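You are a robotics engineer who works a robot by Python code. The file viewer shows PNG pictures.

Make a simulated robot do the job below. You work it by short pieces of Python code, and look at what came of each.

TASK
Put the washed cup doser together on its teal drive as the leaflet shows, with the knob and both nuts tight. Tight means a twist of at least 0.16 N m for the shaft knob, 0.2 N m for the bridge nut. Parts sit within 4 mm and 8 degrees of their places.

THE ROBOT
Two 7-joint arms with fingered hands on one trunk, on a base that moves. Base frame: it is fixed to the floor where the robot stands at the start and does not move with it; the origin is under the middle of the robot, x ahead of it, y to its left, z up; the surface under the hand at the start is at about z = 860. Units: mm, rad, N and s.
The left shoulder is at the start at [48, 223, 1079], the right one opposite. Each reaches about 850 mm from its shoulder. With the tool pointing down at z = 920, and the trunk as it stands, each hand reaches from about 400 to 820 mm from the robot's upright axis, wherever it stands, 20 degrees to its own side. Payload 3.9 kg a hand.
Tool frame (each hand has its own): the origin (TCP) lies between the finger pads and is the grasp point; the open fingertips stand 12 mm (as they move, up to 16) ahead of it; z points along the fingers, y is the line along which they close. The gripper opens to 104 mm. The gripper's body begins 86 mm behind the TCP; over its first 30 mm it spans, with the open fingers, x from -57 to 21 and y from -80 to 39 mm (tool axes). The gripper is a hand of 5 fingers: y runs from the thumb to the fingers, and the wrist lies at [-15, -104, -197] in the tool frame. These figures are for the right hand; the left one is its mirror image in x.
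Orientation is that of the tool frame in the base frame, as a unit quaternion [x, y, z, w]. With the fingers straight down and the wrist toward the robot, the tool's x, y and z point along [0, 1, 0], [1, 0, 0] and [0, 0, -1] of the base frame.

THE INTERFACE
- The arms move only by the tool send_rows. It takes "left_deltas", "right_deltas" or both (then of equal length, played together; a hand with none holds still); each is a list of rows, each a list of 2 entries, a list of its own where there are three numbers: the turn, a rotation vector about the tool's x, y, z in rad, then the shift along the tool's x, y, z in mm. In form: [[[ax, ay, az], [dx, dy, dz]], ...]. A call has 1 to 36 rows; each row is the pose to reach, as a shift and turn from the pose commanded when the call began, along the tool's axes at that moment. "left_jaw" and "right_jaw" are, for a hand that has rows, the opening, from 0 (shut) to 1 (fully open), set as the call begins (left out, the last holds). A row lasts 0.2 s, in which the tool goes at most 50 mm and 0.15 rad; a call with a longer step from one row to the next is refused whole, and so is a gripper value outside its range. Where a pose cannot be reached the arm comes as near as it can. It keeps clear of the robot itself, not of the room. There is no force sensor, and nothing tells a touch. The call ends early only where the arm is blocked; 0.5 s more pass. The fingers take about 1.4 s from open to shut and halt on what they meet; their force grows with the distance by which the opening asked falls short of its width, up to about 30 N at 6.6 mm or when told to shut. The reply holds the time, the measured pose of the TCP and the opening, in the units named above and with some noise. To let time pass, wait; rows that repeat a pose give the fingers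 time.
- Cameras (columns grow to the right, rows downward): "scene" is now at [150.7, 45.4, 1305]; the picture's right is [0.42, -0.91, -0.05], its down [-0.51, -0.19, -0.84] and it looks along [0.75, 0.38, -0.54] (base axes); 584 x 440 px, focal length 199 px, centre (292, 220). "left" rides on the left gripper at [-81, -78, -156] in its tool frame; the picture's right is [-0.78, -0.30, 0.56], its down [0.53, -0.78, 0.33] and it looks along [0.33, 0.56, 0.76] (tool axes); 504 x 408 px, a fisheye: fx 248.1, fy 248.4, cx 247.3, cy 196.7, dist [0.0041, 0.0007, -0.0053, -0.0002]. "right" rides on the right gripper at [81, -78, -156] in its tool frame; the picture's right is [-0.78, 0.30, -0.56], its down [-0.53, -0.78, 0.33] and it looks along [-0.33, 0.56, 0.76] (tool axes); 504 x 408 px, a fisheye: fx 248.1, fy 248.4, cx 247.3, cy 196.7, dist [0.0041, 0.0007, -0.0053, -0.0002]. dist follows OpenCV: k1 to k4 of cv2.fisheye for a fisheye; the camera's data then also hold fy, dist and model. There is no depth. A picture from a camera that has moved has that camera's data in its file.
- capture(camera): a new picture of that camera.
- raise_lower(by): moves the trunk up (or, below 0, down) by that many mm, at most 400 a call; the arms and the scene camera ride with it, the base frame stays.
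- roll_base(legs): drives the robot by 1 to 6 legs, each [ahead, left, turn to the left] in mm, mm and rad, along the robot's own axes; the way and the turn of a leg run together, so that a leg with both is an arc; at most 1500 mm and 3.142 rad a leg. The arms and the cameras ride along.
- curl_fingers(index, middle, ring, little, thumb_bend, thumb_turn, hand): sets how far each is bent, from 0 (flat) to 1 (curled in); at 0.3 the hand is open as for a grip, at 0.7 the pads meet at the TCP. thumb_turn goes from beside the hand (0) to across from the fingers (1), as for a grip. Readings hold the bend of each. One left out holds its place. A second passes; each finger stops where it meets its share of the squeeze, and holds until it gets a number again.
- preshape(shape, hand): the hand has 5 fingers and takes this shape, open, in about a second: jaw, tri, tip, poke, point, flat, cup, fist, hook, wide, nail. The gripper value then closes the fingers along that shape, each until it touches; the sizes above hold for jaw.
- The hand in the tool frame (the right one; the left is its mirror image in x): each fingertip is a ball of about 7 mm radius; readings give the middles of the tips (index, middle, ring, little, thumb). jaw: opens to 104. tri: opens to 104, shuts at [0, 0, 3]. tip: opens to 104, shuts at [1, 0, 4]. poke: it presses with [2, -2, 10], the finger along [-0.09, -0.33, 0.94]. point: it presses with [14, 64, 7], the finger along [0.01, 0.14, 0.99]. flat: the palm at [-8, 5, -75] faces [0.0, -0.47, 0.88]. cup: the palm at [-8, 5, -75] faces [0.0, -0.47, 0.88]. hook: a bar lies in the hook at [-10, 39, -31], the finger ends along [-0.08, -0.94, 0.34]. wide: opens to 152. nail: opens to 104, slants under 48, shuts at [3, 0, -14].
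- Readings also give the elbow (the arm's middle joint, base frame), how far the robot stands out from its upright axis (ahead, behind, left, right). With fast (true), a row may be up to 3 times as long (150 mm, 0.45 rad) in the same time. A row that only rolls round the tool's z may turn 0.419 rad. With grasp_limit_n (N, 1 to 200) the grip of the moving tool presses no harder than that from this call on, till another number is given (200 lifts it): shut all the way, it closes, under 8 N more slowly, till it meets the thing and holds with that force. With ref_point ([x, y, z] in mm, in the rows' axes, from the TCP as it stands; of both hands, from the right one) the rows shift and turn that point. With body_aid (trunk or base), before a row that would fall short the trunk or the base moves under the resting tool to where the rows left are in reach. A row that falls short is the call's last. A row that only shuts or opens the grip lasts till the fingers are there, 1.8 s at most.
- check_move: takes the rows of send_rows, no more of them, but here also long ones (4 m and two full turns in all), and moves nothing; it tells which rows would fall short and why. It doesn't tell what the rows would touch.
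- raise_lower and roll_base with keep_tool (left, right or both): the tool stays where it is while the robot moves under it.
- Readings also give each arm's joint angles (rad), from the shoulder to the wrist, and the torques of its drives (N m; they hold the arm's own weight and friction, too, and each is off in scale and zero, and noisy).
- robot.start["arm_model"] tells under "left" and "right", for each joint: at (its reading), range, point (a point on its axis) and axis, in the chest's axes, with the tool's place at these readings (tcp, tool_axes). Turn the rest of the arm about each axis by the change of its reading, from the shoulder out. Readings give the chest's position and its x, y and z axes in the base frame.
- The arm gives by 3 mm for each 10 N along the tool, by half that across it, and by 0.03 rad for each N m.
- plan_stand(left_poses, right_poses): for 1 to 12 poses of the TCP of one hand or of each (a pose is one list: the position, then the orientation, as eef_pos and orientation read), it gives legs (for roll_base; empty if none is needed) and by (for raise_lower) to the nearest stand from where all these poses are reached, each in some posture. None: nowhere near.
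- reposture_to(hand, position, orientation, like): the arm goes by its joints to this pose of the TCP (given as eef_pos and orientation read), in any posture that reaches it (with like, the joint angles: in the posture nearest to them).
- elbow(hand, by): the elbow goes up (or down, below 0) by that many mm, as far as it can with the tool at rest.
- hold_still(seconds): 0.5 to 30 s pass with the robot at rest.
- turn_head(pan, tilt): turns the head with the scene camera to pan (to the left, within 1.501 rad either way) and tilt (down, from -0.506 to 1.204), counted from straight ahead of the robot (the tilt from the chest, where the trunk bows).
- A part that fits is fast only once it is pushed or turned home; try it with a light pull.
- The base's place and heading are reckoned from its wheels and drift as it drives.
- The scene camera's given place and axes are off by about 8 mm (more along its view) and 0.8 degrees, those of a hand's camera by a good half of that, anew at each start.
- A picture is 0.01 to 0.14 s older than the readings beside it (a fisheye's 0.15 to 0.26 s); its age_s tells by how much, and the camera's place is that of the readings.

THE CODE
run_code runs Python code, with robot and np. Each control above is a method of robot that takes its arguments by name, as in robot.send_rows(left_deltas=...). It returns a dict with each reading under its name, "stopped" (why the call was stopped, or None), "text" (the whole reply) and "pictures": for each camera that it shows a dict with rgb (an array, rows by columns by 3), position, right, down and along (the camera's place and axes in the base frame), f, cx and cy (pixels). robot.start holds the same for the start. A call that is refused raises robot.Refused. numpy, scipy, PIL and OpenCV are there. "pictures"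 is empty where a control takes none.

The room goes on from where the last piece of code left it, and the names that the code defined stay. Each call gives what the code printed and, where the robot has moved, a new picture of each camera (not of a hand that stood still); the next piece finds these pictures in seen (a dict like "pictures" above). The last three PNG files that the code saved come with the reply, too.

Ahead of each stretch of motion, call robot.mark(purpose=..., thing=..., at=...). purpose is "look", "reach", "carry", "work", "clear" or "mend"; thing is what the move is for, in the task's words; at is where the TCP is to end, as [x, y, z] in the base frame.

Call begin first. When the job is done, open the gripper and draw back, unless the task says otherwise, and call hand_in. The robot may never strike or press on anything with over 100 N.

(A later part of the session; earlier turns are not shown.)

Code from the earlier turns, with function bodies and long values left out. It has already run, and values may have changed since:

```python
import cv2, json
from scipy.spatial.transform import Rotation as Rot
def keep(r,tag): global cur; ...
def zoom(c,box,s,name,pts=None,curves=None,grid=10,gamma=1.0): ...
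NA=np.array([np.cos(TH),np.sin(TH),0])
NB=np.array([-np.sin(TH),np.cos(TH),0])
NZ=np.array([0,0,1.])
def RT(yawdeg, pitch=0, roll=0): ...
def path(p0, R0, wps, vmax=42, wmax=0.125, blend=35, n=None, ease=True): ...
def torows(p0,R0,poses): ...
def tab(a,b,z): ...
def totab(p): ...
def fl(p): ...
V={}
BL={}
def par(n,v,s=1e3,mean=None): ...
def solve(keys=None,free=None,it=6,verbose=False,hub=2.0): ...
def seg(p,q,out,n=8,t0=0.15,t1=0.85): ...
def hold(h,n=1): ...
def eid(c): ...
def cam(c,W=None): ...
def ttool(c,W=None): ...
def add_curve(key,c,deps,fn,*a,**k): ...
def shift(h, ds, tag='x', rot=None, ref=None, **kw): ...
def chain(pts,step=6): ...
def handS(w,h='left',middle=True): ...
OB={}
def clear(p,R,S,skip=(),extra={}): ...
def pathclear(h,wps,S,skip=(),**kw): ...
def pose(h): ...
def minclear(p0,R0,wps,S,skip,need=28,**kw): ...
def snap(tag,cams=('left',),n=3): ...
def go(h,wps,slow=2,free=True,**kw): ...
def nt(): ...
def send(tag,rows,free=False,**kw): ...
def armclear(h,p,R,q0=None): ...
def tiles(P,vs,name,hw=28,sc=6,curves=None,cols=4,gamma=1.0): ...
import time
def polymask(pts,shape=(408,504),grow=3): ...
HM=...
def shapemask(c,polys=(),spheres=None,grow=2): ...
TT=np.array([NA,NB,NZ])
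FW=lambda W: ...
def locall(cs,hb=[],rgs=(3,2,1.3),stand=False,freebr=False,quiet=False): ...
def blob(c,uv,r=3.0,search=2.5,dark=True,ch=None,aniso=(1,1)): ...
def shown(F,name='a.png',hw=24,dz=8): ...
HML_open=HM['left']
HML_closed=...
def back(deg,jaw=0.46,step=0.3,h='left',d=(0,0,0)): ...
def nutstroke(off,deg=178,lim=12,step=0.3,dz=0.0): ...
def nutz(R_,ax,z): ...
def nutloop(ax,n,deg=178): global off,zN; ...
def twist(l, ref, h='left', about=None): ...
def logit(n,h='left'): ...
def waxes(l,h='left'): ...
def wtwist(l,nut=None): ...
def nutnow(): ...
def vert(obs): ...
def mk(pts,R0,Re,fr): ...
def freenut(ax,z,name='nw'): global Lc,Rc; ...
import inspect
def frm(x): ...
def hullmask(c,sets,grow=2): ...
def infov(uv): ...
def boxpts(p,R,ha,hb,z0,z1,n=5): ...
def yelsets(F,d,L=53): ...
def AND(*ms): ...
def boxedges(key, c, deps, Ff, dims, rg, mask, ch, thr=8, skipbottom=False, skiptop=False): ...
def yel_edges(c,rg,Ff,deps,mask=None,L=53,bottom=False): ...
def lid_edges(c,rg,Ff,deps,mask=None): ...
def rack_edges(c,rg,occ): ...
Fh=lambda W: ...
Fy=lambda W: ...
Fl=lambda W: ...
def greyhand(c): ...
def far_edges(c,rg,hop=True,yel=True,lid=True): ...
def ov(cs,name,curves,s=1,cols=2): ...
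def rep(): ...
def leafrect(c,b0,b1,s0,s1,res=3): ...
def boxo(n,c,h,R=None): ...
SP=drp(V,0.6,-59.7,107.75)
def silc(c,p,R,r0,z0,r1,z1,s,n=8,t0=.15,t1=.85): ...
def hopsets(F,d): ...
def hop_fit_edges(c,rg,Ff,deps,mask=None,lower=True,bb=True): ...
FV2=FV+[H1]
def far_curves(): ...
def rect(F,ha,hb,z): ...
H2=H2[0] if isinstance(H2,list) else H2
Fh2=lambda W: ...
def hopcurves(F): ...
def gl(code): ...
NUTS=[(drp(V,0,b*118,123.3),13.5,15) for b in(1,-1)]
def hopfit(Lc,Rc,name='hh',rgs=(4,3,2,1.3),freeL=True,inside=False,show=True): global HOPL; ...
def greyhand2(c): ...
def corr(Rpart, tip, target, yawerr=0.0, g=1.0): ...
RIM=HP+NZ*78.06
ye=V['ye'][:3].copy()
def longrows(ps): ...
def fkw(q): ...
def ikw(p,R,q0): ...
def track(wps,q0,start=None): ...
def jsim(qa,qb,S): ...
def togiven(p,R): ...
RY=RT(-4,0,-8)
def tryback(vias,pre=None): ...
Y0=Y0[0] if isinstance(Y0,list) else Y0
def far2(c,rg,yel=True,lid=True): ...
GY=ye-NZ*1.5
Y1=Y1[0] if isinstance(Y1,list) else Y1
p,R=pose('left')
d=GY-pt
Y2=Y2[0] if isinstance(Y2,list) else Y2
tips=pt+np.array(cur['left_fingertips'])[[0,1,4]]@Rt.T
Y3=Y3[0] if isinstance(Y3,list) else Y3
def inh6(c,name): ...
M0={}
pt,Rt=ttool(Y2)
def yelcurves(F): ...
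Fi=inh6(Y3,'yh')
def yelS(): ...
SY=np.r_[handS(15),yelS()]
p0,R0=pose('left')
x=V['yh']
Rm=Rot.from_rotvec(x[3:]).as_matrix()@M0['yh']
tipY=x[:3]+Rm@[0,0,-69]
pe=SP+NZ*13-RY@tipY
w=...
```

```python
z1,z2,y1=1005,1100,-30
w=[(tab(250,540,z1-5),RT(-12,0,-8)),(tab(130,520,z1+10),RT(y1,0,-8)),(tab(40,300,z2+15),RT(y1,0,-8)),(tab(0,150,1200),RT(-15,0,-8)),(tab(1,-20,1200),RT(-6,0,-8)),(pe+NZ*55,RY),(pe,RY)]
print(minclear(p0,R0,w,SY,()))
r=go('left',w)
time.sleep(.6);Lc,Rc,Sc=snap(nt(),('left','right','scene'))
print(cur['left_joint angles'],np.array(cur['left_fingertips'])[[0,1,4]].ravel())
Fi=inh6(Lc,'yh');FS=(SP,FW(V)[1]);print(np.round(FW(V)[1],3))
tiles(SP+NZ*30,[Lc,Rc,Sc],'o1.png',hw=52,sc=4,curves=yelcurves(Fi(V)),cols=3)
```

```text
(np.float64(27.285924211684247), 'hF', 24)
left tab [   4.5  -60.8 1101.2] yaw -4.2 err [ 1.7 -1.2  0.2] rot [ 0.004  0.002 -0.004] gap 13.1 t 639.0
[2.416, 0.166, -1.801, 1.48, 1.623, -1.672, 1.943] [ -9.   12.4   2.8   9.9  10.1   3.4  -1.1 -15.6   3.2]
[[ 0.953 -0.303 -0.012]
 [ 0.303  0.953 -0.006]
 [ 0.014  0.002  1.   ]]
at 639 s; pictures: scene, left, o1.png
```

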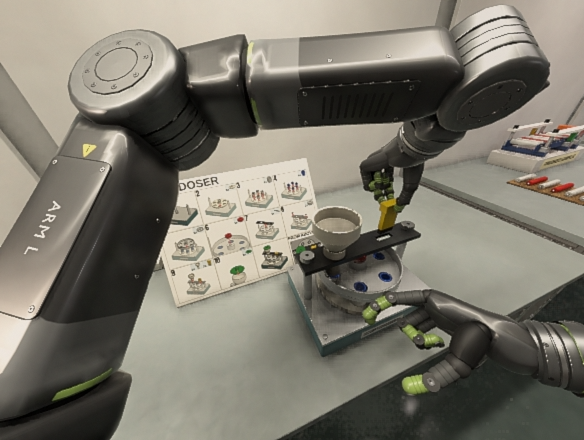

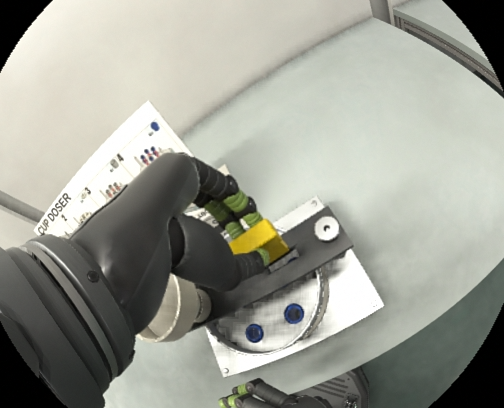

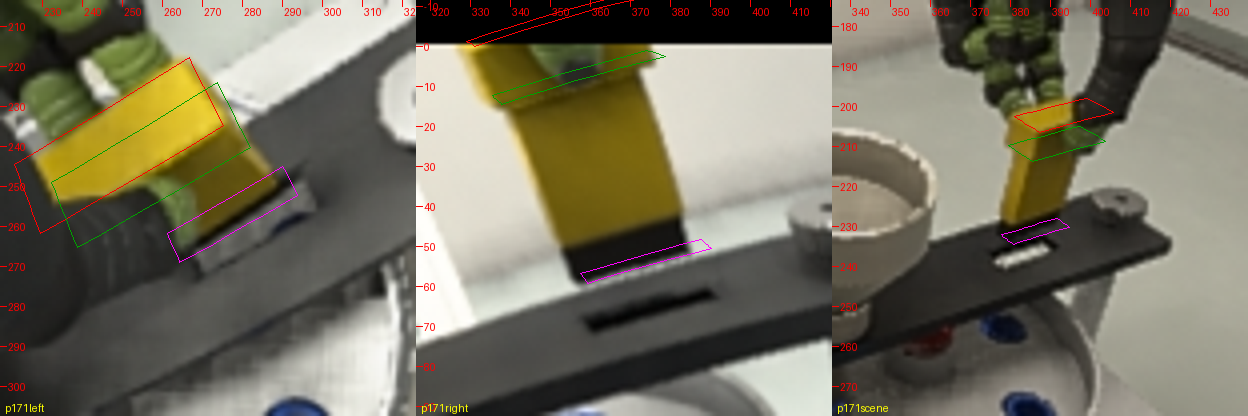

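```python
HOPB=[(RIM,44,26),(RIM-NZ*25,38,15),(RIM-NZ*40,28,20),(RIM-NZ*60,23,19),(RIM-NZ*86,17.5,44)]
par('yeL',[59],5);par('yeK',[69],5)
def fingermask(c,g=2):
    im=np.asarray(c['rgb'],np.float32);gr=(im[...,1]-im[...,2]>14)&(im[...,1]>=im[...,0]*1.0)&(im[...,1]>im[...,2]*1.25)
    m=cv2.dilate(cv2.morphologyEx(gr.astype(np.uint8),cv2.MORPH_OPEN,np.ones((2,2),np.uint8)),np.ones((2*g+1,)*2,np.uint8))==0
    return lambda uv:m[np.clip(uv[:,1].round().astype(int),0,m.shape[0]-1),np.clip(uv[:,0].round().astype(int),0,m.shape[1]-1)]
def yelcurves(F):y=V['yed'];return [rect(F,y[0],y[1],0),rect(F,y[0],y[1],-y[2]),rect(F,y[3],y[4],-V['yeL'][0]),rect(F,y[3],y[4],-V['yeK'][0])]
FS=(SP,TT.T)
def yelfit(Lc,Rc,rgs=(5,4,3,2,1.3),free=(),inside=False,extra=[]):
    Fi=inh6(Lc,'yh');p,R=Fi(V)
    HM['left']=HML_closed
    locall([Lc,Rc],hb=NUTS+HOPB+[(p+NB*b,10,72) for b in(-14,0,14)])
    for rg in rgs:
        ks=[]
        with np.errstate(all='ignore'):
            for c in(Lc,Rc):
                m=AND(fingermask(c),HML_closed if c is Lc else None)
                if inside:
                    ks+=boxedges('yh',c,['yh','yed'],Fi,lambda W:(W['yed'][0],W['yed'][1],0,-W['yed'][2]),rg,AND(infov,m,hullmask(c,yelsets(Fi(V),V['yed'],20)[1:],1)),(.5,.5,-1))
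                    L_=min(V['yeL'][0],p[2]-SP[2])
                    if L_>22:ks+=boxedges('yb',c,['yh','yed'],Fi,lambda W:(W['yed'][3],W['yed'][4],-W['yed'][2],-L_),rg,AND(infov,m,hullmask(c,yelsets(Fi(V),V['yed'])[:1],2)),(.5,.5,-1),skipbottom=True,skiptop=True)
                else:ks+=yel_edges(c,rg,Fi,['yh','yeL'],m,L=V['yeL'][0],bottom=True)
        sd=solve(keys=ks,free=['yh']+list(free),it=3)
    f=np.concatenate([BL[k][1](V) for k in ks]);p,R=Fi(V);tip=p-R[:,2]*V['yeK'][0];Rt_=TT@R;yaw=np.arctan2(Rt_[1,0]-Rt_[0,1],Rt_[0,0]+Rt_[1,1])
    print('rms %.2f'%np.sqrt(np.mean(f**2)),len(f),V['yh'][:3].round(2),np.degrees(V['yh'][3:]).round(2),'sd',sd['yh'][:3].round(2),np.degrees(sd['yh'][3:]).round(2),'L',V['yeL'].round(1),V['yed'].round(1))
    print('tip-slot',(TT@(tip-SP)).round(2),'top-slot',(TT@(p-SP)).round(2),'tilt',np.degrees(Rt_[:2,2]).round(2),'yaw %.2f'%np.degrees(yaw))
    tiles(SP+NZ*min(30,(p[2]-SP[2])/2),[Lc,Rc],'o1.png',hw=45,sc=7,curves=yelcurves(Fi(V))+[rect(FS,V['brd'][8],V['brd'][7],0)],cols=2)
    return p,R,tip,yaw
p_,R_,tip,yw=yelfit(Lc,Rc,free=['yeL'])
```

```text
p171 left e [ 0.002 -0.001 -0.001 -1.662  0.05   0.973] sd [0.23 0.23 0.38] n 108 rms 0.52 true-cmd [-0.3 -0.8  0.1]
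p171 right e [-0.002  0.003 -0.001 -1.277 -0.577 -1.594] sd [0.19 0.3  0.25] n 168 rms 0.73 true-cmd [-0.9 -0.6 -0.1]
rms 0.58 87 [ 1.77  1.14 -2.67] [ 2.32 -0.3  -0.55] sd [0.19 0.66 0.43] [0.73 0.31 1.42] L [58.] [ 8.3 21.5 15.7  4.4 17.7]
tip-slot [ 0.1   1.15 13.55] top-slot [ 3.68  0.75 82.46] tilt [ 2.97 -0.33] yaw 0.11
at 639 s; pictures: o1.png
```

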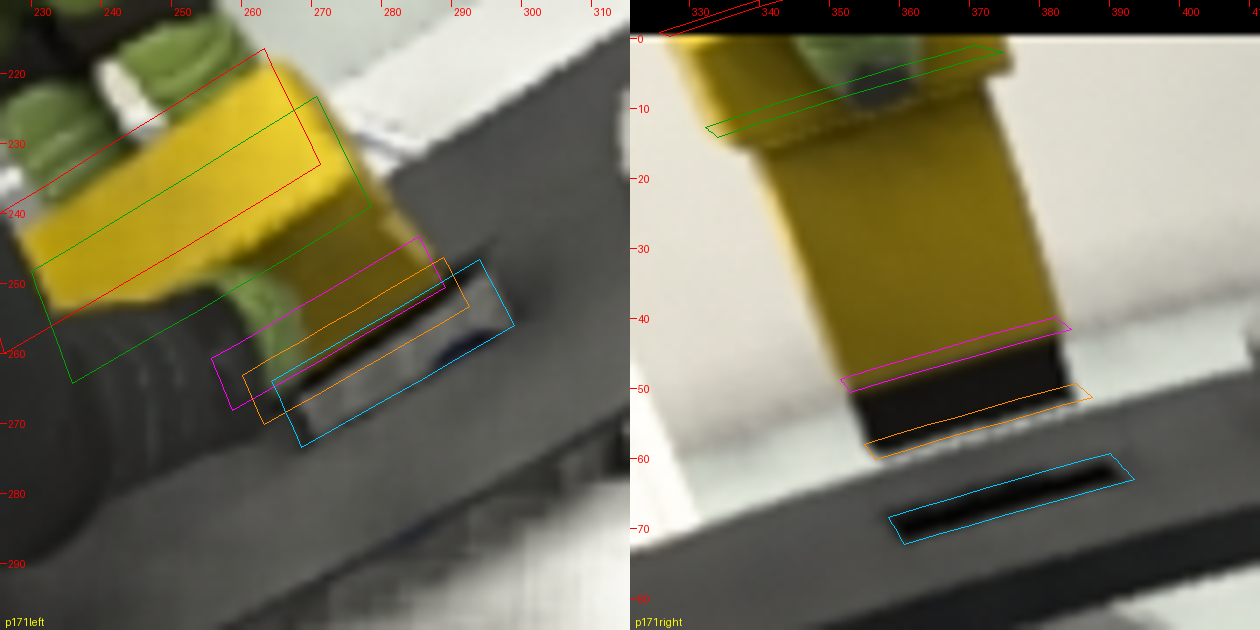

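```python
par('yek',[3,16.5],[1.5,2])
def lip_edges(c,rg,Ff,mask=None):
    S_=yelsets(Ff(V),V['yed'],V['yeL'][0])
    ks=[];p,R=Ff(V);cl=R.T@(cam(c)['position']-p);sa=np.sign(cl[0]);t=c['tag']+c['cam'];D=['yh','yek','yeK','yeL']
    def ad(k,fn,m):
        add_curve((k,t),c,D,fn,1,rg,thr=10,mask=m,neff=4,sig=.4)
        if (k,t) in BL:ks.append((k,t))
    P=lambda W,a,b,z:Ff(W)[0]+Ff(W)[1]@[a,b,-z]
    ad('ykb',lambda W:seg(P(W,sa*W['yek'][0],-W['yek'][1],W['yeK'][0]),P(W,sa*W['yek'][0],W['yek'][1],W['yeK'][0]),Ff(W)[1]@[sa,0,-1],12,.12,.88),AND(infov,mask))
    for s in(-1,1):
        sx=-sa if s*cl[1]>V['yek'][1] else sa
        ad('yks%d'%s,lambda W,s=s,sx=sx:seg(P(W,sx*W['yek'][0],s*W['yek'][1],W['yeL'][0]),P(W,sx*W['yek'][0],s*W['yek'][1],W['yeK'][0]),Ff(W)[1]@[0,s,0],6,.25,.8),AND(infov,mask,hullmask(c,S_,1)))
    return ks
def yelcurves(F):y=V['yed'];return [rect(F,y[0],y[1],0),rect(F,y[0],y[1],-y[2]),rect(F,y[3],y[4],-V['yeL'][0]),rect(F,*V['yek'],-V['yeK'][0])]
Fi=inh6(Lc,'yh');V['yed'][2]=17.5
for rg in(3,2.5,2,1.5,1.3):
    ks=[]
    with np.errstate(all='ignore'):
        for c in(Lc,Rc):
            m=AND(fingermask(c),HML_closed if c is Lc else None)
            ks+=yel_edges(c,rg,Fi,['yh','yeL'],m,L=V['yeL'][0],bottom=True)+lip_edges(c,rg,Fi,m)
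        for c in FV2+[H2,Y0,Y1]:ks+=yel_edges(c,min(rg,2),Fy,['ye'],AND(greyhand(c),fingermask(c)))
    sd=solve(keys=ks,free=['yh','yed','yeL','yeK','yek','ye'],it=3,verbose=True)
p,R=Fi(V);tip=p-R[:,2]*V['yeK'][0];Rt_=TT@R
for k in('yed','yeL','yeK','yek'):print(k,V[k].round(2),sd[k].round(2))
print('tip-slot',(TT@(tip-SP)).round(2),'top-slot',(TT@(p-SP)).round(2),'tilt',np.degrees(Rt_[:2,2]).round(2),'yaw',np.degrees(np.arctan2(Rt_[1,0]-Rt_[0,1],Rt_[0,0]+Rt_[1,1])),np.degrees(sd['yh'][3:]))
tiles(SP+NZ*35,[Lc,Rc],'o1.png',hw=45,sc=7,curves=yelcurves(Fi(V))+[rect(FS,V['brd'][8],V['brd'][7],0)],cols=2)
tiles(SP+NZ*35,[Sc],'o2.png',hw=36,sc=10,cols=1)
```

```text
rms 0.4691309331826664 571
rms 0.4735898132628081 581
rms 0.4718043764563403 580
rms 0.4543279466635787 575
rms 0.44672455270902606 572
yed [ 8.25 21.48 15.72  4.63 17.61] [0.05 0.03 0.46 0.28 0.1 ]
yeL [56.88] [0.6]
yeK [68.3] [0.61]
yek [ 2.94 16.5 ] [0.54 0.19]
tip-slot [ 0.31  1.88 13.31] top-slot [ 2.65  0.21 81.55] tilt [ 1.96 -1.4 ] yaw 3.0749697424125735 [0.776 0.233 1.244]
at 639 s; pictures: o1.png, o2.png
```

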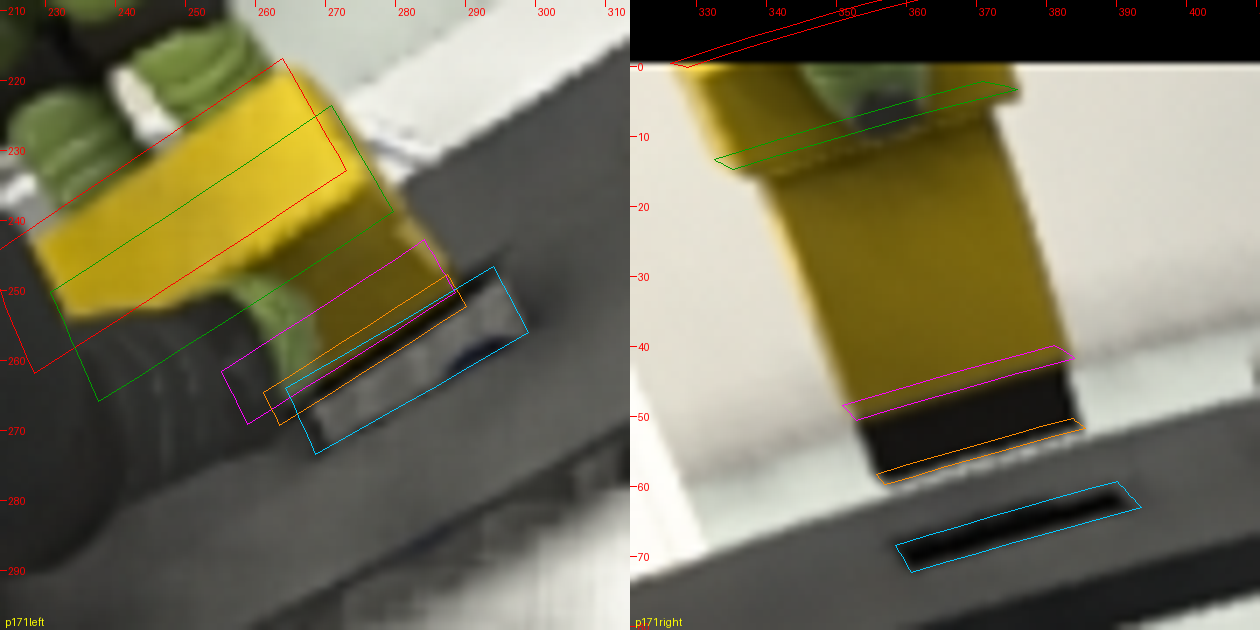

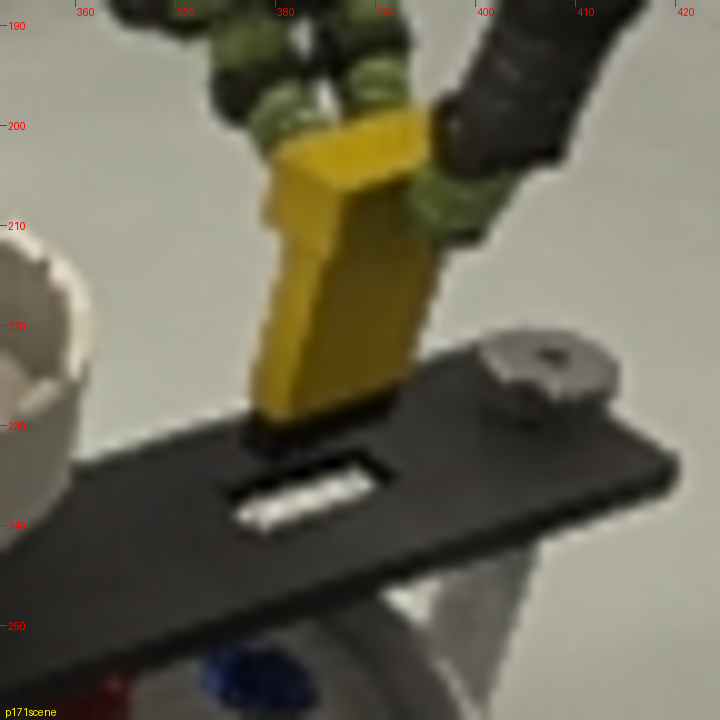

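```python
YC=(1,-.6,-.4)
def thumbmask(c,Lc):
    pt,Rt=ttool(Lc);t=np.array(Lc['left_tips'])[4];S_=np.array(chain([(*t,9.5),(0,t[1]-13,-17,11),(0,-40,-50,14)]));S_=np.c_[S_[:,:3]@Rt.T+pt,S_[:,3]]
    return shapemask(c,[],S_,1)
def yel_edges2(c,rg,Ff,mask,L=None):
    full=L is None;L=V['yeL'][0] if full else L;S_=yelsets(Ff(V),V['yed'],L);D=['yh','yed','yeL']
    ks=boxedges('yh',c,D,Ff,lambda W:(W['yed'][0],W['yed'][1],0,-W['yed'][2]),rg,AND(infov,mask,hullmask(c,S_[1:],1)),YC)
    if L>23:ks+=boxedges('yb',c,D,Ff,lambda W:(W['yed'][3],W['yed'][4],-W['yed'][2],-(W['yeL'][0] if full else L)),rg,AND(infov,mask,hullmask(c,S_[:1],2)),YC,skipbottom=not full,skiptop=True)
    p,R=Ff(V);cl=R.T@(cam(c)['position']-p);sa=np.sign(cl[0]);P=lambda W,a,b,z:Ff(W)[0]+Ff(W)[1]@[a,b,-z]
    if cl[2]>40:
        k=('yi',c['tag']+c['cam']);add_curve(k,c,D,lambda W:seg(P(W,sa*(W['yed'][0]-.3),-W['yed'][1],.3),P(W,sa*(W['yed'][0]-.3),W['yed'][1],.3),Ff(W)[1]@[sa,0,-1],20,.08,.92),-1,rg,thr=8,mask=AND(infov,mask),neff=3,sig=.4);ks+=[k]*(k in BL)
    return ks
def yelfit(Lc,Rc,rgs=(3,2.5,2,1.5,1.3),free=(),inside=False,loc=True):
    Fi=inh6(Lc,'yh');p,R=Fi(V)
    if loc:locall([Lc,Rc],hb=NUTS+HOPB+[(p+NB*b,10,72) for b in(-14,0,14)])
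    for rg in rgs:
        ks=[]
        with np.errstate(all='ignore'):
            for c in(Lc,Rc):
                m=AND(thumbmask(c,Lc),HML_closed if c is Lc else None);h=Fi(V)[0][2]-SP[2]
                ks+=yel_edges2(c,rg,Fi,m,None if h>V['yeL'][0]+2 else h-1)
                if h>V['yeK'][0]+2:ks+=lip_edges(c,rg,Fi,m)
        sd=solve(keys=ks,free=['yh']+list(free),it=3)
    f=np.concatenate([BL[k][1](V) for k in ks]);p,R=Fi(V);tip=p-R[:,2]*V['yeK'][0];Rt_=TT@R;yaw=np.arctan2(Rt_[1,0]-Rt_[0,1],Rt_[0,0]+Rt_[1,1])
    print('rms %.2f'%np.sqrt(np.mean(f**2)),len(f),V['yh'][:3].round(2),np.degrees(V['yh'][3:]).round(2),'sd',sd['yh'][:3].round(2),np.degrees(sd['yh'][3:]).round(2),'L',V['yeL'].round(1),V['yeK'].round(1),V['yed'].round(1),V['yek'].round(1))
    print('tip-slot',(TT@(tip-SP)).round(2),'top-slot',(TT@(p-SP)).round(2),'tilt',np.degrees(Rt_[:2,2]).round(2),'yaw %.2f'%np.degrees(yaw))
    tiles(SP+NZ*min(35,(p[2]-SP[2])/2),[Lc,Rc],'o1.png',hw=45,sc=7,curves=yelcurves(Fi(V))+[rect(FS,V['brd'][8],V['brd'][7],0)],cols=2)
    return p,R,tip,yaw
par('yed',V['yed'],[.2,.2,1.5,.4,.3])
p_,R_,tip,yw=yelfit(Lc,Rc,free=['yeL','yeK','yek','yed'],loc=False)
```

```text
rms 0.57 118 [ 1.29  0.96 -1.79] [ 1.47  0.91 -3.72] sd [0.25 0.85 1.15] [0.93 0.24 1.31] L [57.1] [68.5] [ 8.2 21.4 16.3  4.9 17.7] [ 3.1 16.5]
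tip-slot [ 0.44  1.86 13.28] top-slot [ 3.45  0.18 81.65] tilt [ 2.52 -1.41] yaw 3.37
at 639 s; pictures: o1.png
```

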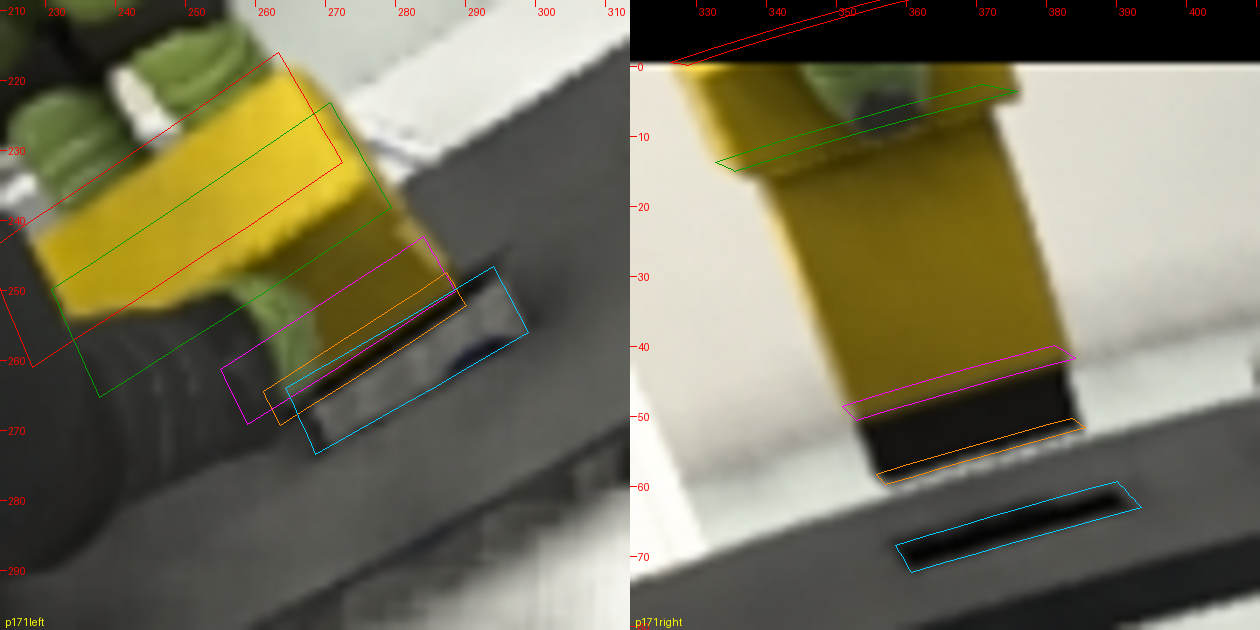

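```python
uu,vv=np.meshgrid(np.arange(504),np.arange(408));UV=np.c_[uu.ravel(),vv.ravel()].astype(float)
m1=HML_closed(UV).reshape(408,504);m2=thumbmask(Lc,Lc)(UV).reshape(408,504)
HMY=polymask([(0,200),(140,170),(200,200),(231,240),(235,252),(256,248),(266,252),(270,262),(262,275),(230,300),(130,408),(0,408)]) if False else None
im=Lc['rgb'].astype(float).copy();im[~m1]*=[1,.5,.5];im[~m2]*=[.5,.5,1];zoom(im,(200,190,320,300),8,'o1.png')
```

```text
at 639 s; pictures: o1.png
```

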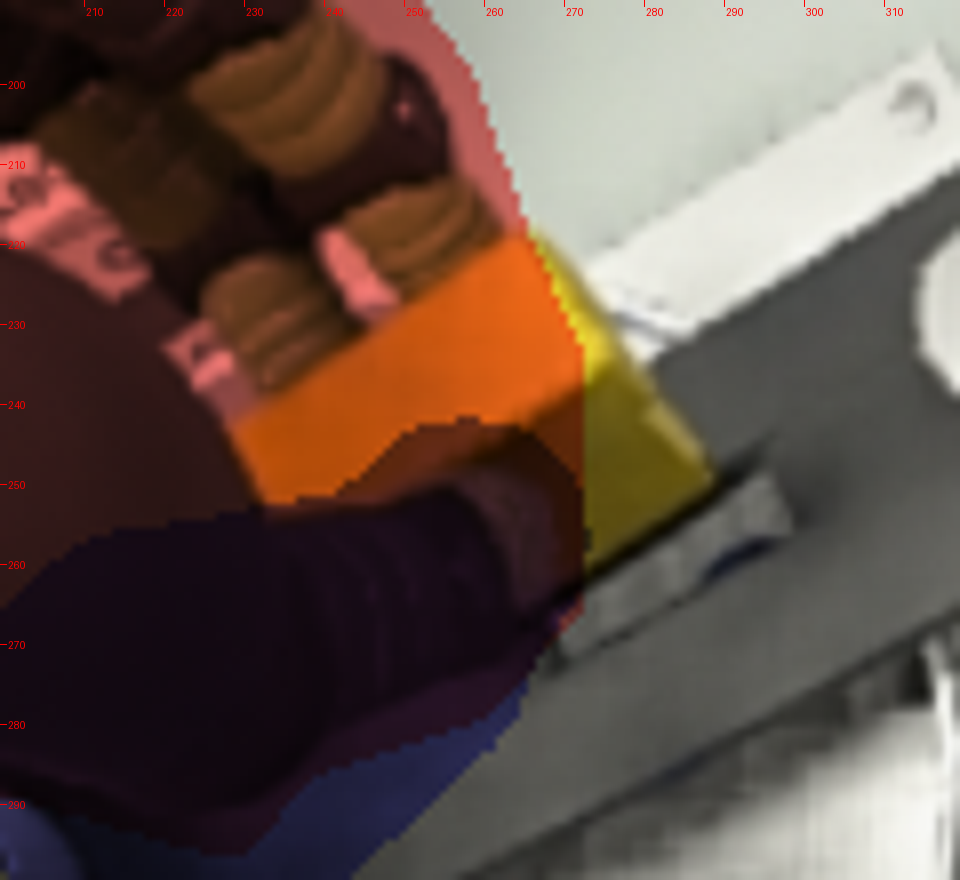

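```python
HMY=polymask([[(0,200),(200,218),(216,227),(228,243),(232,253),(246,252),(256,249),(263,249),(268,254),(269,263),(264,271),(240,282),(225,291),(130,408),(0,408)]],grow=2)
src=inspect.getsource(yelfit).replace("m=AND(thumbmask(c,Lc),HML_closed if c is Lc else None)","m=HMY if c is Lc else thumbmask(c,Lc)");exec(src)
p_,R_,tip,yw=yelfit(Lc,Rc,rgs=(4,3,2.5,2,1.5,1.3),free=['yeL','yeK','yek','yed'],loc=False)
```

```text
rms 0.64 136 [ 1.16 -1.57 -0.92] [-1.02  1.15 -2.85] sd [0.25 0.47 0.88] [0.63 0.21 0.82] L [56.] [67.4] [ 8.7 21.6 15.1  4.9 17.7] [ 3.6 16.4]
tip-slot [ 1.01  1.93 13.4 ] top-slot [ 0.91  0.12 80.8 ] tilt [-0.08 -1.54] yaw 2.85
at 639 s; pictures: o1.png
```

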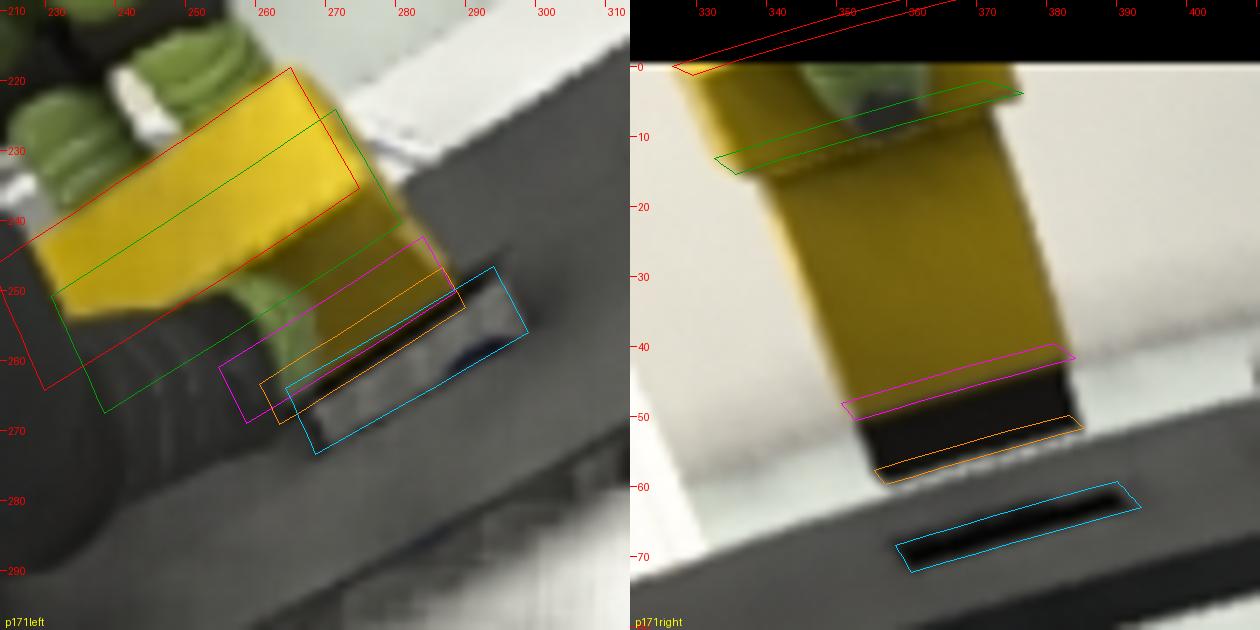

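```python
par('yed',V['yed'],.01)
pn,Rn=corr(R_,tip,SP+NZ*3,yawerr=yw*0.9)
print(clear(pn-NZ*57,Rn,handS(20),skip=('bridge',)))
r=go('left',[(pn,Rn)],vmax=8,slow=1,free=False)
time.sleep(.6);Lc,Rc=snap(nt(),('left','right'))
p_,R_,tip,yw=yelfit(Lc,Rc)
```

```text
(np.float64(16.85638062904966), 'hF')
left tab [   3.4  -60.1 1091.6] yaw -6.7 err [1.2 0.1 0.9] rot [ 0.     0.    -0.001] gap 12.8 t 640.1
p172 left e [ 0.002  0.001  0.001 -3.757  0.285  1.1  ] sd [0.22 0.22 0.35] n 113 rms 0.53 true-cmd [-0.9  0.3  1.3]
p172 right e [-0.003  0.003 -0.    -1.386 -0.382 -1.547] sd [0.19 0.31 0.25] n 171 rms 0.68 true-cmd [-0.9 -0.4 -0.1]
rms 0.72 134 [ 1.92 -1.91 -1.39] [-1.52  0.56 -1.33] sd [0.12 0.17 0.15] [0.22 0.18 0.61] L [56.] [67.4] [ 8.7 21.6 15.1  4.9 17.7] [ 3.6 16.4]
tip-slot [0.01 0.94 4.53] top-slot [-0.78  1.94 71.94] tilt [-0.67  0.85] yaw -1.00
at 640 s; pictures: scene, left, o1.png
```

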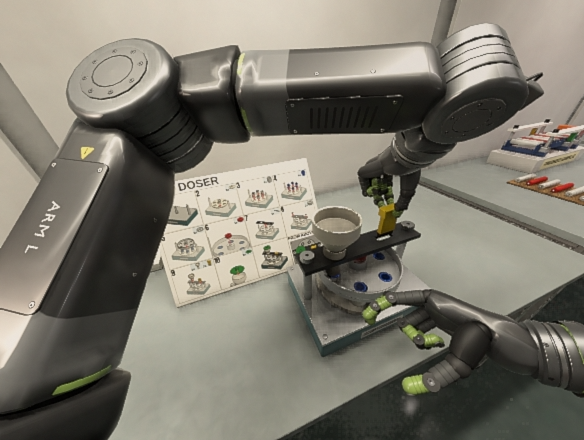

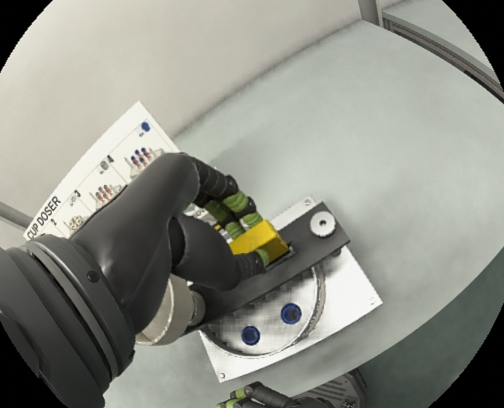

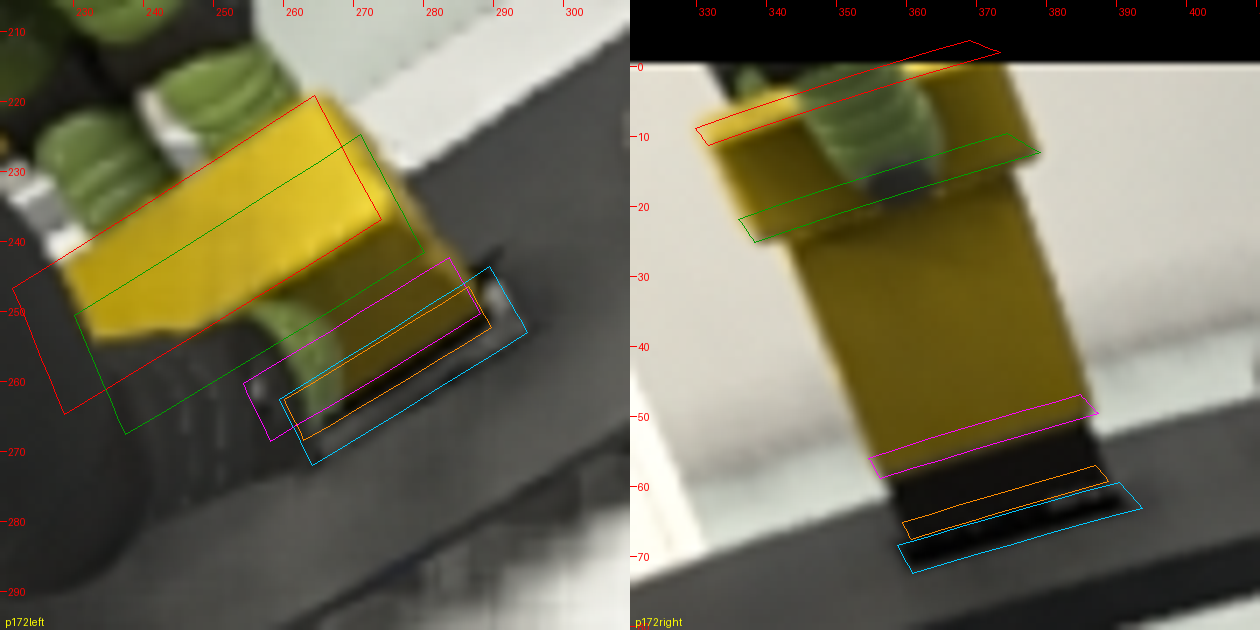

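```python
dl=0.2*NA-1.0*NB
r=shift('left',[dl*.8-NZ*1.5]+[dl-NZ*z for z in(5,9,13,16.5,20,23)])
time.sleep(.6);Lc,Rc=snap(nt(),('left','right'))
p_,R_,tip,yw=yelfit(Lc,Rc)
```

```text
left tab [   2.   -61.8 1067.6] yaw -6.6 err [-0.4 -0.6 -0.1] rot [ 0.003 -0.001  0.001] gap 12.8 t 641.9
p173 left e [ 0.003  0.001  0.001 -2.272  0.127  1.292] sd [0.19 0.19 0.31] n 118 rms 0.54 true-cmd [-2.1  1.2  1.1]
p173 right e [-0.002  0.002  0.    -1.335 -0.585 -1.698] sd [0.19 0.3  0.25] n 158 rms 0.64 true-cmd [-1.  -0.6 -0.2]
rms 0.56 93 [ 1.59 -2.23 -1.64] [-4.13  1.2  -0.07] sd [0.13 0.22 0.26] [1.4  0.36 0.66] L [56.] [67.4] [ 8.7 21.6 15.1  4.9 17.7] [ 3.6 16.4]
tip-slot [  2.05   1.18 -18.3 ] top-slot [-2.13  1.64 48.99] tilt [-3.55  0.39] yaw -1.80
at 642 s; pictures: scene, left, o1.png
```

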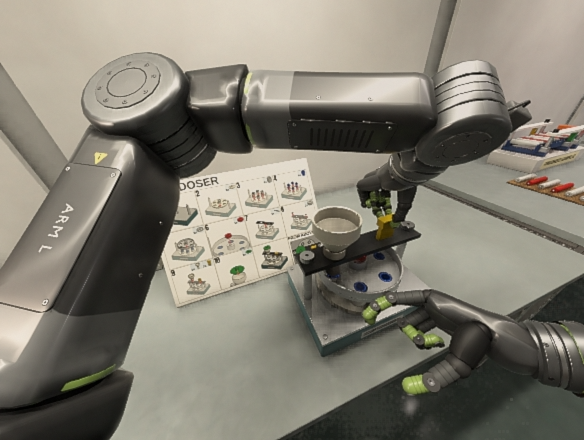

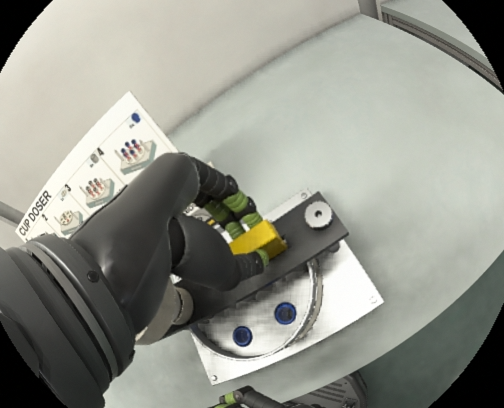

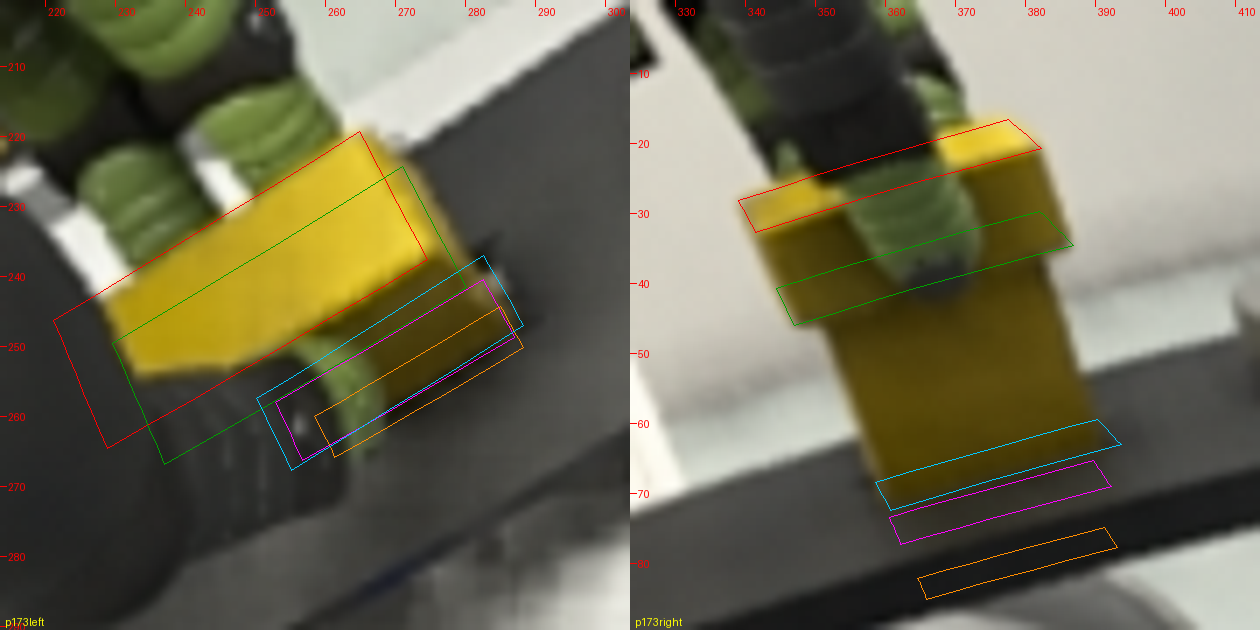

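```python
dl=1.5*NA-1.2*NB
r=shift('left',[dl*.7-NZ*4]+[dl-NZ*z for z in(11,19,26,30.5,33.5,35.5)])
time.sleep(.6);Lc,Rc=snap(nt(),('left','right'))
p_,R_,tip,yw=yelfit(Lc,Rc);print(np.array(cur['left_fingertips'])[[0,1,4]].ravel())
```

```text
left tab [   4.6  -61.5 1036.8] yaw -6.6 err [0.7 0.8 4.6] rot [ 0.    -0.001  0.001] gap 13.5 t 643.4
p174 left e [ 0.002 -0.     0.001 -2.735  0.659  2.485] sd [0.16 0.15 0.28] n 107 rms 0.58 true-cmd [-1.8  1.4  4.9]
p174 right e [-0.002  0.002 -0.001 -1.116 -0.486 -1.74 ] sd [0.19 0.31 0.25] n 137 rms 0.64 true-cmd [-0.9 -0.2 -0.1]
rms 0.65 78 [ 0.73 -2.55 -2.39] [-4.52  2.76 -0.38] sd [0.2  0.24 0.31] [1.69 0.9  0.76] L [56.] [67.4] [ 8.7 21.6 15.1  4.9 17.7] [ 3.6 16.4]
tip-slot [  4.06   1.17 -49.02] top-slot [-0.75 -0.   18.22] tilt [-4.09 -0.99] yaw -1.38
[ -9.   12.4   2.8   8.2  10.5   3.   -0.3 -15.6   3.1]
at 643 s; pictures: scene, left, o1.png
```

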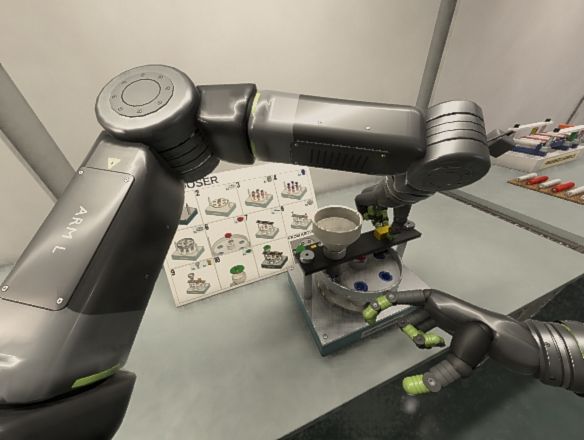

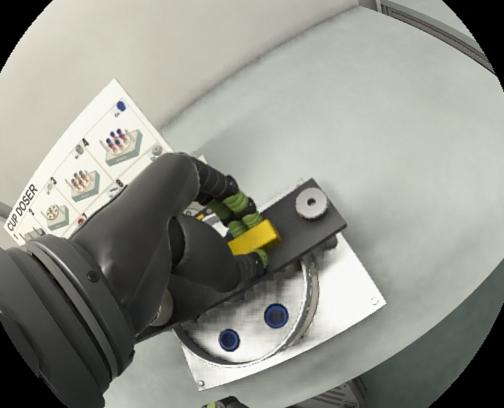

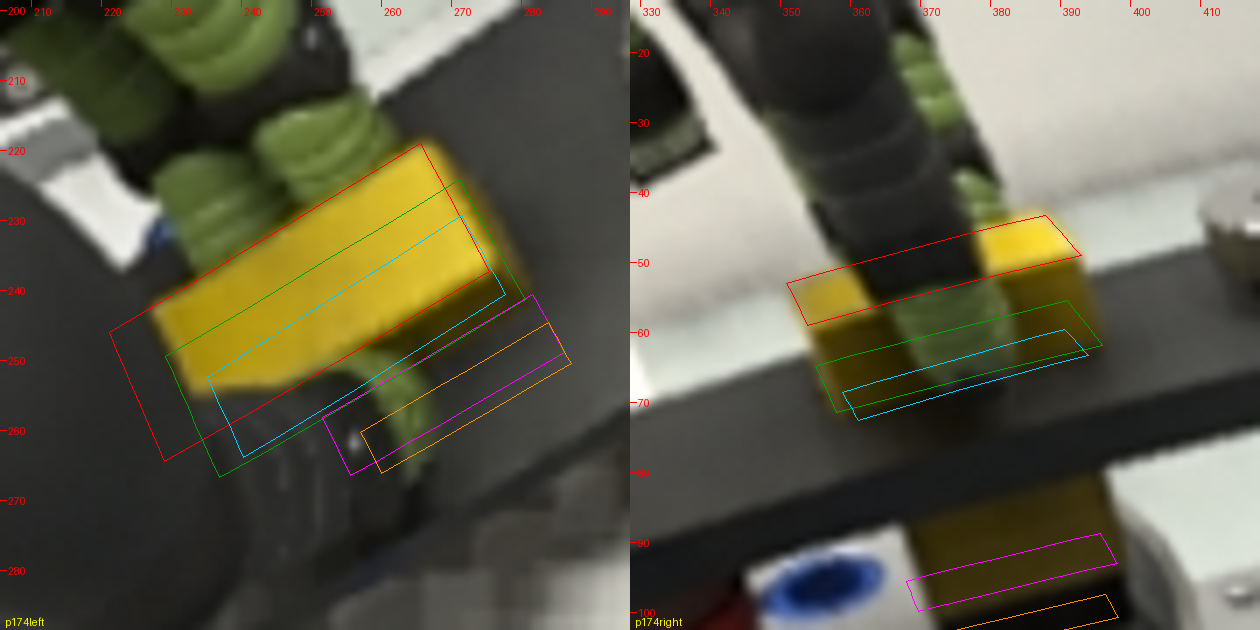

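```python
robot.mark(purpose='clear',thing='yellow scraper',at=fl(SP+NZ*22))
r=shift('left',[NZ*z for z in(3,4.5,7,10)],left_jaw=0.36,free=True)
time.sleep(.6);Lc,Rc=snap(nt(),('left','right'))
HM['left']=HML_open;locall([Lc,Rc],hb=NUTS+HOPB+[(SP+NZ*18+NB*b,10,72) for b in(-14,0,14)])
par('yw',np.r_[SP+NZ*17,0,0,0],[3,3,4,.05,.05,.05]);Fyw=lambda W:frm(W['yw'])
def ywfit(cs,Lc,ms):
    for rg in(3,2.5,2,1.3):
        ks=[]
        with np.errstate(all='ignore'):
            for c,m in zip(cs,ms):
                ks+=boxedges('yh',c,['yw'],Fyw,lambda W:(W['yed'][0],W['yed'][1],0,-W['yed'][2]),rg,AND(infov,m),YC,skipbottom=True)
                p,R=Fyw(V);cl=R.T@(cam(c)['position']-p);sa=np.sign(cl[0]);P=lambda W,a,b,z:Fyw(W)[0]+Fyw(W)[1]@[a,b,-z]
                k=('yi',c['tag']+c['cam']);add_curve(k,c,['yw'],lambda W,sa=sa:seg(P(W,sa*(W['yed'][0]-.3),-W['yed'][1],.3),P(W,sa*(W['yed'][0]-.3),W['yed'][1],.3),Fyw(W)[1]@[sa,0,-1],20,.08,.92),-1,rg,thr=8,mask=AND(infov,m),neff=3,sig=.4);ks+=[k]*(k in BL)
        sd=solve(keys=ks,free=['yw'],it=3)
    print('top-slot',(TT@(V['yw'][:3]-SP)).round(2),np.degrees(V['yw'][3:]).round(1),sd['yw'][:3].round(2))
ywfit([Lc,Rc],Lc,[AND(greyhand(Lc),thumbmask(Lc,Lc)),thumbmask(Rc,Lc)])
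tiles(SP-NZ*8,[Lc,Rc],'o1.png',hw=52,sc=6,curves=yelcurves(Fyw(V))+[rect(FS,V['brd'][8],V['brd'][7],0)],cols=2)
```

```text
left tab [   4.2  -63.3 1043.7] yaw -6.6 err [ 0.3 -0.9  1.5] rot [-0.    -0.     0.001] gap 35.8 t 644.6
p175 left e [ 0.002 -0.001 -0.    -2.57   1.396  1.105] sd [0.17 0.15 0.3 ] n 99 rms 0.49 true-cmd [-1.7  0.3  1.3]
p175 right e [-0.002  0.002  0.    -1.425 -0.532 -1.614] sd [0.19 0.31 0.25] n 139 rms 0.75 true-cmd [-1.1 -0.5 -0.2]
top-slot [ 1.38 -0.2  17.03] [-0.6 -0.9 -2.3] [2.05 0.29 0.72]
at 645 s; pictures: scene, left, o1.png
```

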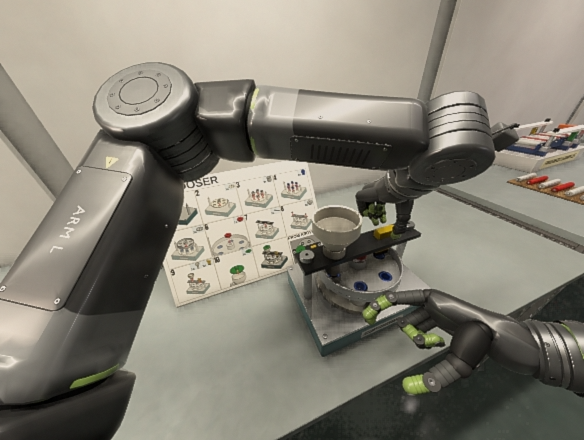

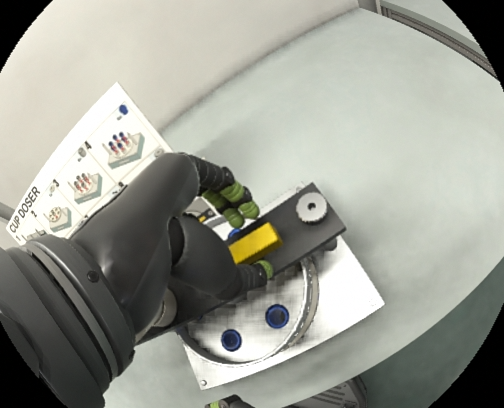

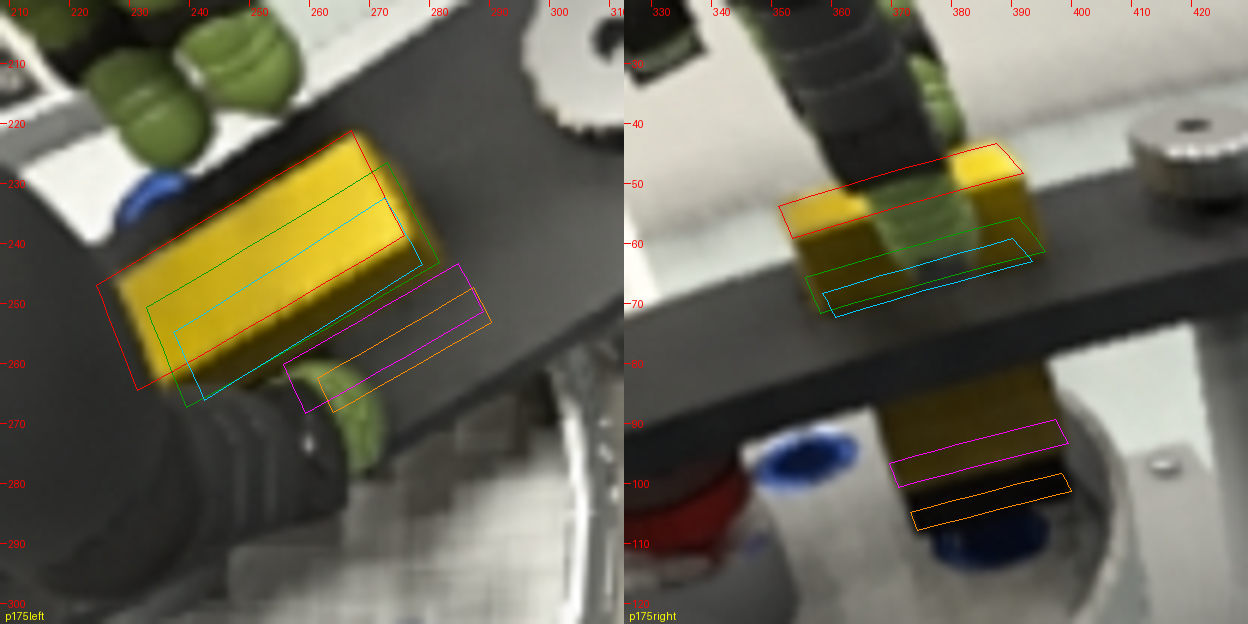

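```python
boxo('yelF',SP+NZ*8.5,[9,22,9]);OB['leaflet']=('b',OB['leaflet'][1]+2*NA,OB['leaflet'][2],OB['leaflet'][3]+[2,1,2])
ld=V['ld'][:3].copy();KT=ld+NZ*V['ldd'][3];print(totab(KT))
QF=np.array([1.9,1.4,-1.5,0.8,1.7,-1.2,-0.6]);res=[]
for yaw in(-50,-60,-70,-80,-90):
  for pitch in(0,8,15):
    for roll in(-10,0,10,18):
        R=RT(yaw,pitch,roll);p=KT-NZ*4
        c1=min((clear(p+NZ*z,R,handS(26),skip=('lid','lidk')) for z in(0,30,60)),key=lambda t:t[0]);a_=armclear('left',p,R,QF);a2=armclear('left',p+NZ*60,R,a_[2])
        res.append((round(min(c1[0],a_[0][0],a2[0][0])),yaw,pitch,roll,round(c1[0]),c1[1],round(a_[0][0]),a_[0][1],a_[2].tolist(),a_[3],a2[3]))
res.sort(reverse=True)
for r_ in [x for x in res if x[-1]<.004 and x[-2]<.004][:12]:print(r_)
print();
for r_ in [x for x in res if x[2]==0 and x[3]==0]:print(r_)
```

```text
[421.221 355.41  887.331]
(46, -90, 15, 10, 46, 'leaflet', 69, 'leaflet', [1.58, 1.29, -1.5, 0.77, 2.48, -1.2, -1.56], np.float64(0.0), np.float64(0.0))
(37, -90, 15, 18, 37, 'leaflet', 76, 'leaflet', [1.59, 1.4, -1.55, 1.0, 2.48, -0.98, -1.59], np.float64(0.0), np.float64(0.0))
(36, -80, 15, 0, 36, 'leaflet', 65, 'leaflet', [1.58, 1.25, -1.49, 0.69, 2.46, -1.24, -1.37], np.float64(0.002), np.float64(0.001))
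(34, -70, 15, -10, 34, 'leaflet', 63, 'leaflet', [1.57, 1.21, -1.47, 0.6, 2.48, -1.27, -1.2], np.float64(0.002), np.float64(0.001))
(30, -90, 8, 10, 30, 'leaflet', 54, 'leaflet', [1.63, 1.27, -1.5, 0.8, 2.3, -1.21, -1.46], np.float64(0.001), np.float64(0.0))
(23, -70, 8, -10, 23, 'leaflet', 44, 'leaflet', [1.62, 1.16, -1.48, 0.54, 2.32, -1.33, -1.12], np.float64(0.0), np.float64(0.001))
(22, -90, 8, 18, 22, 'leaflet', 59, 'leaflet', [1.63, 1.38, -1.53, 1.02, 2.28, -1.01, -1.46], np.float64(0.0), np.float64(0.0))
(21, -80, 8, 0, 21, 'leaflet', 48, 'leaflet', [1.63, 1.21, -1.49, 0.68, 2.29, -1.27, -1.27], np.float64(0.0), np.float64(0.001))
(19, -80, 15, 10, 19, 'leaflet', 72, 'leaflet', [1.6, 1.4, -1.54, 1.0, 2.41, -0.96, -1.35], np.float64(0.0), np.float64(0.0))
(14, -60, 0, -10, 14, 'leaflet', 38, 'leaflet', [1.68, 1.21, -1.52, 0.72, 2.13, -1.23, -0.8], np.float64(0.001), np.float64(0.0))
(12, -70, 0, -10, 24, 'leaflet', 18, 'leaflet', [1.68, 1.07, -1.5, 0.44, 2.18, -1.41, -1.07], np.float64(0.0), np.float64(0.001))
(12, -90, 0, 10, 12, 'leaflet', 34, 'leaflet', [1.68, 1.24, -1.51, 0.82, 2.12, -1.24, -1.36], np.float64(0.0), np.float64(0.0))

(9, -80, 0, 0, 9, 'leaflet', 27, 'leaflet', [1.69, 1.16, -1.51, 0.65, 2.13, -1.33, -1.19], np.float64(0.0), np.float64(0.001))
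(-2, -70, 0, 0, -2, 'leaflet', 34, 'leaflet', [1.69, 1.25, -1.53, 0.85, 2.06, -1.18, -0.95], np.float64(0.0), np.float64(0.0))
(-8, -60, 0, 0, -8, 'leaflet', 32, 'leaflet', [1.7, 1.31, -1.55, 0.99, 1.96, -1.06, -0.69], np.float64(0.0), np.float64(0.0))
(-9, -90, 0, 0, 27, 'leaflet', 2, 'leaflet', [1.7, 1.01, -1.5, 0.35, 2.15, -1.52, -1.47], np.float64(0.0), np.float64(0.001))
(-11, -50, 0, 0, -11, 'leaflet', 24, 'leaflet', [1.72, 1.35, -1.58, 1.11, 1.82, -0.98, -0.41], np.float64(0.0), np.float64(0.0))
at 645 s; pictures: none, as the robot has not moved
```

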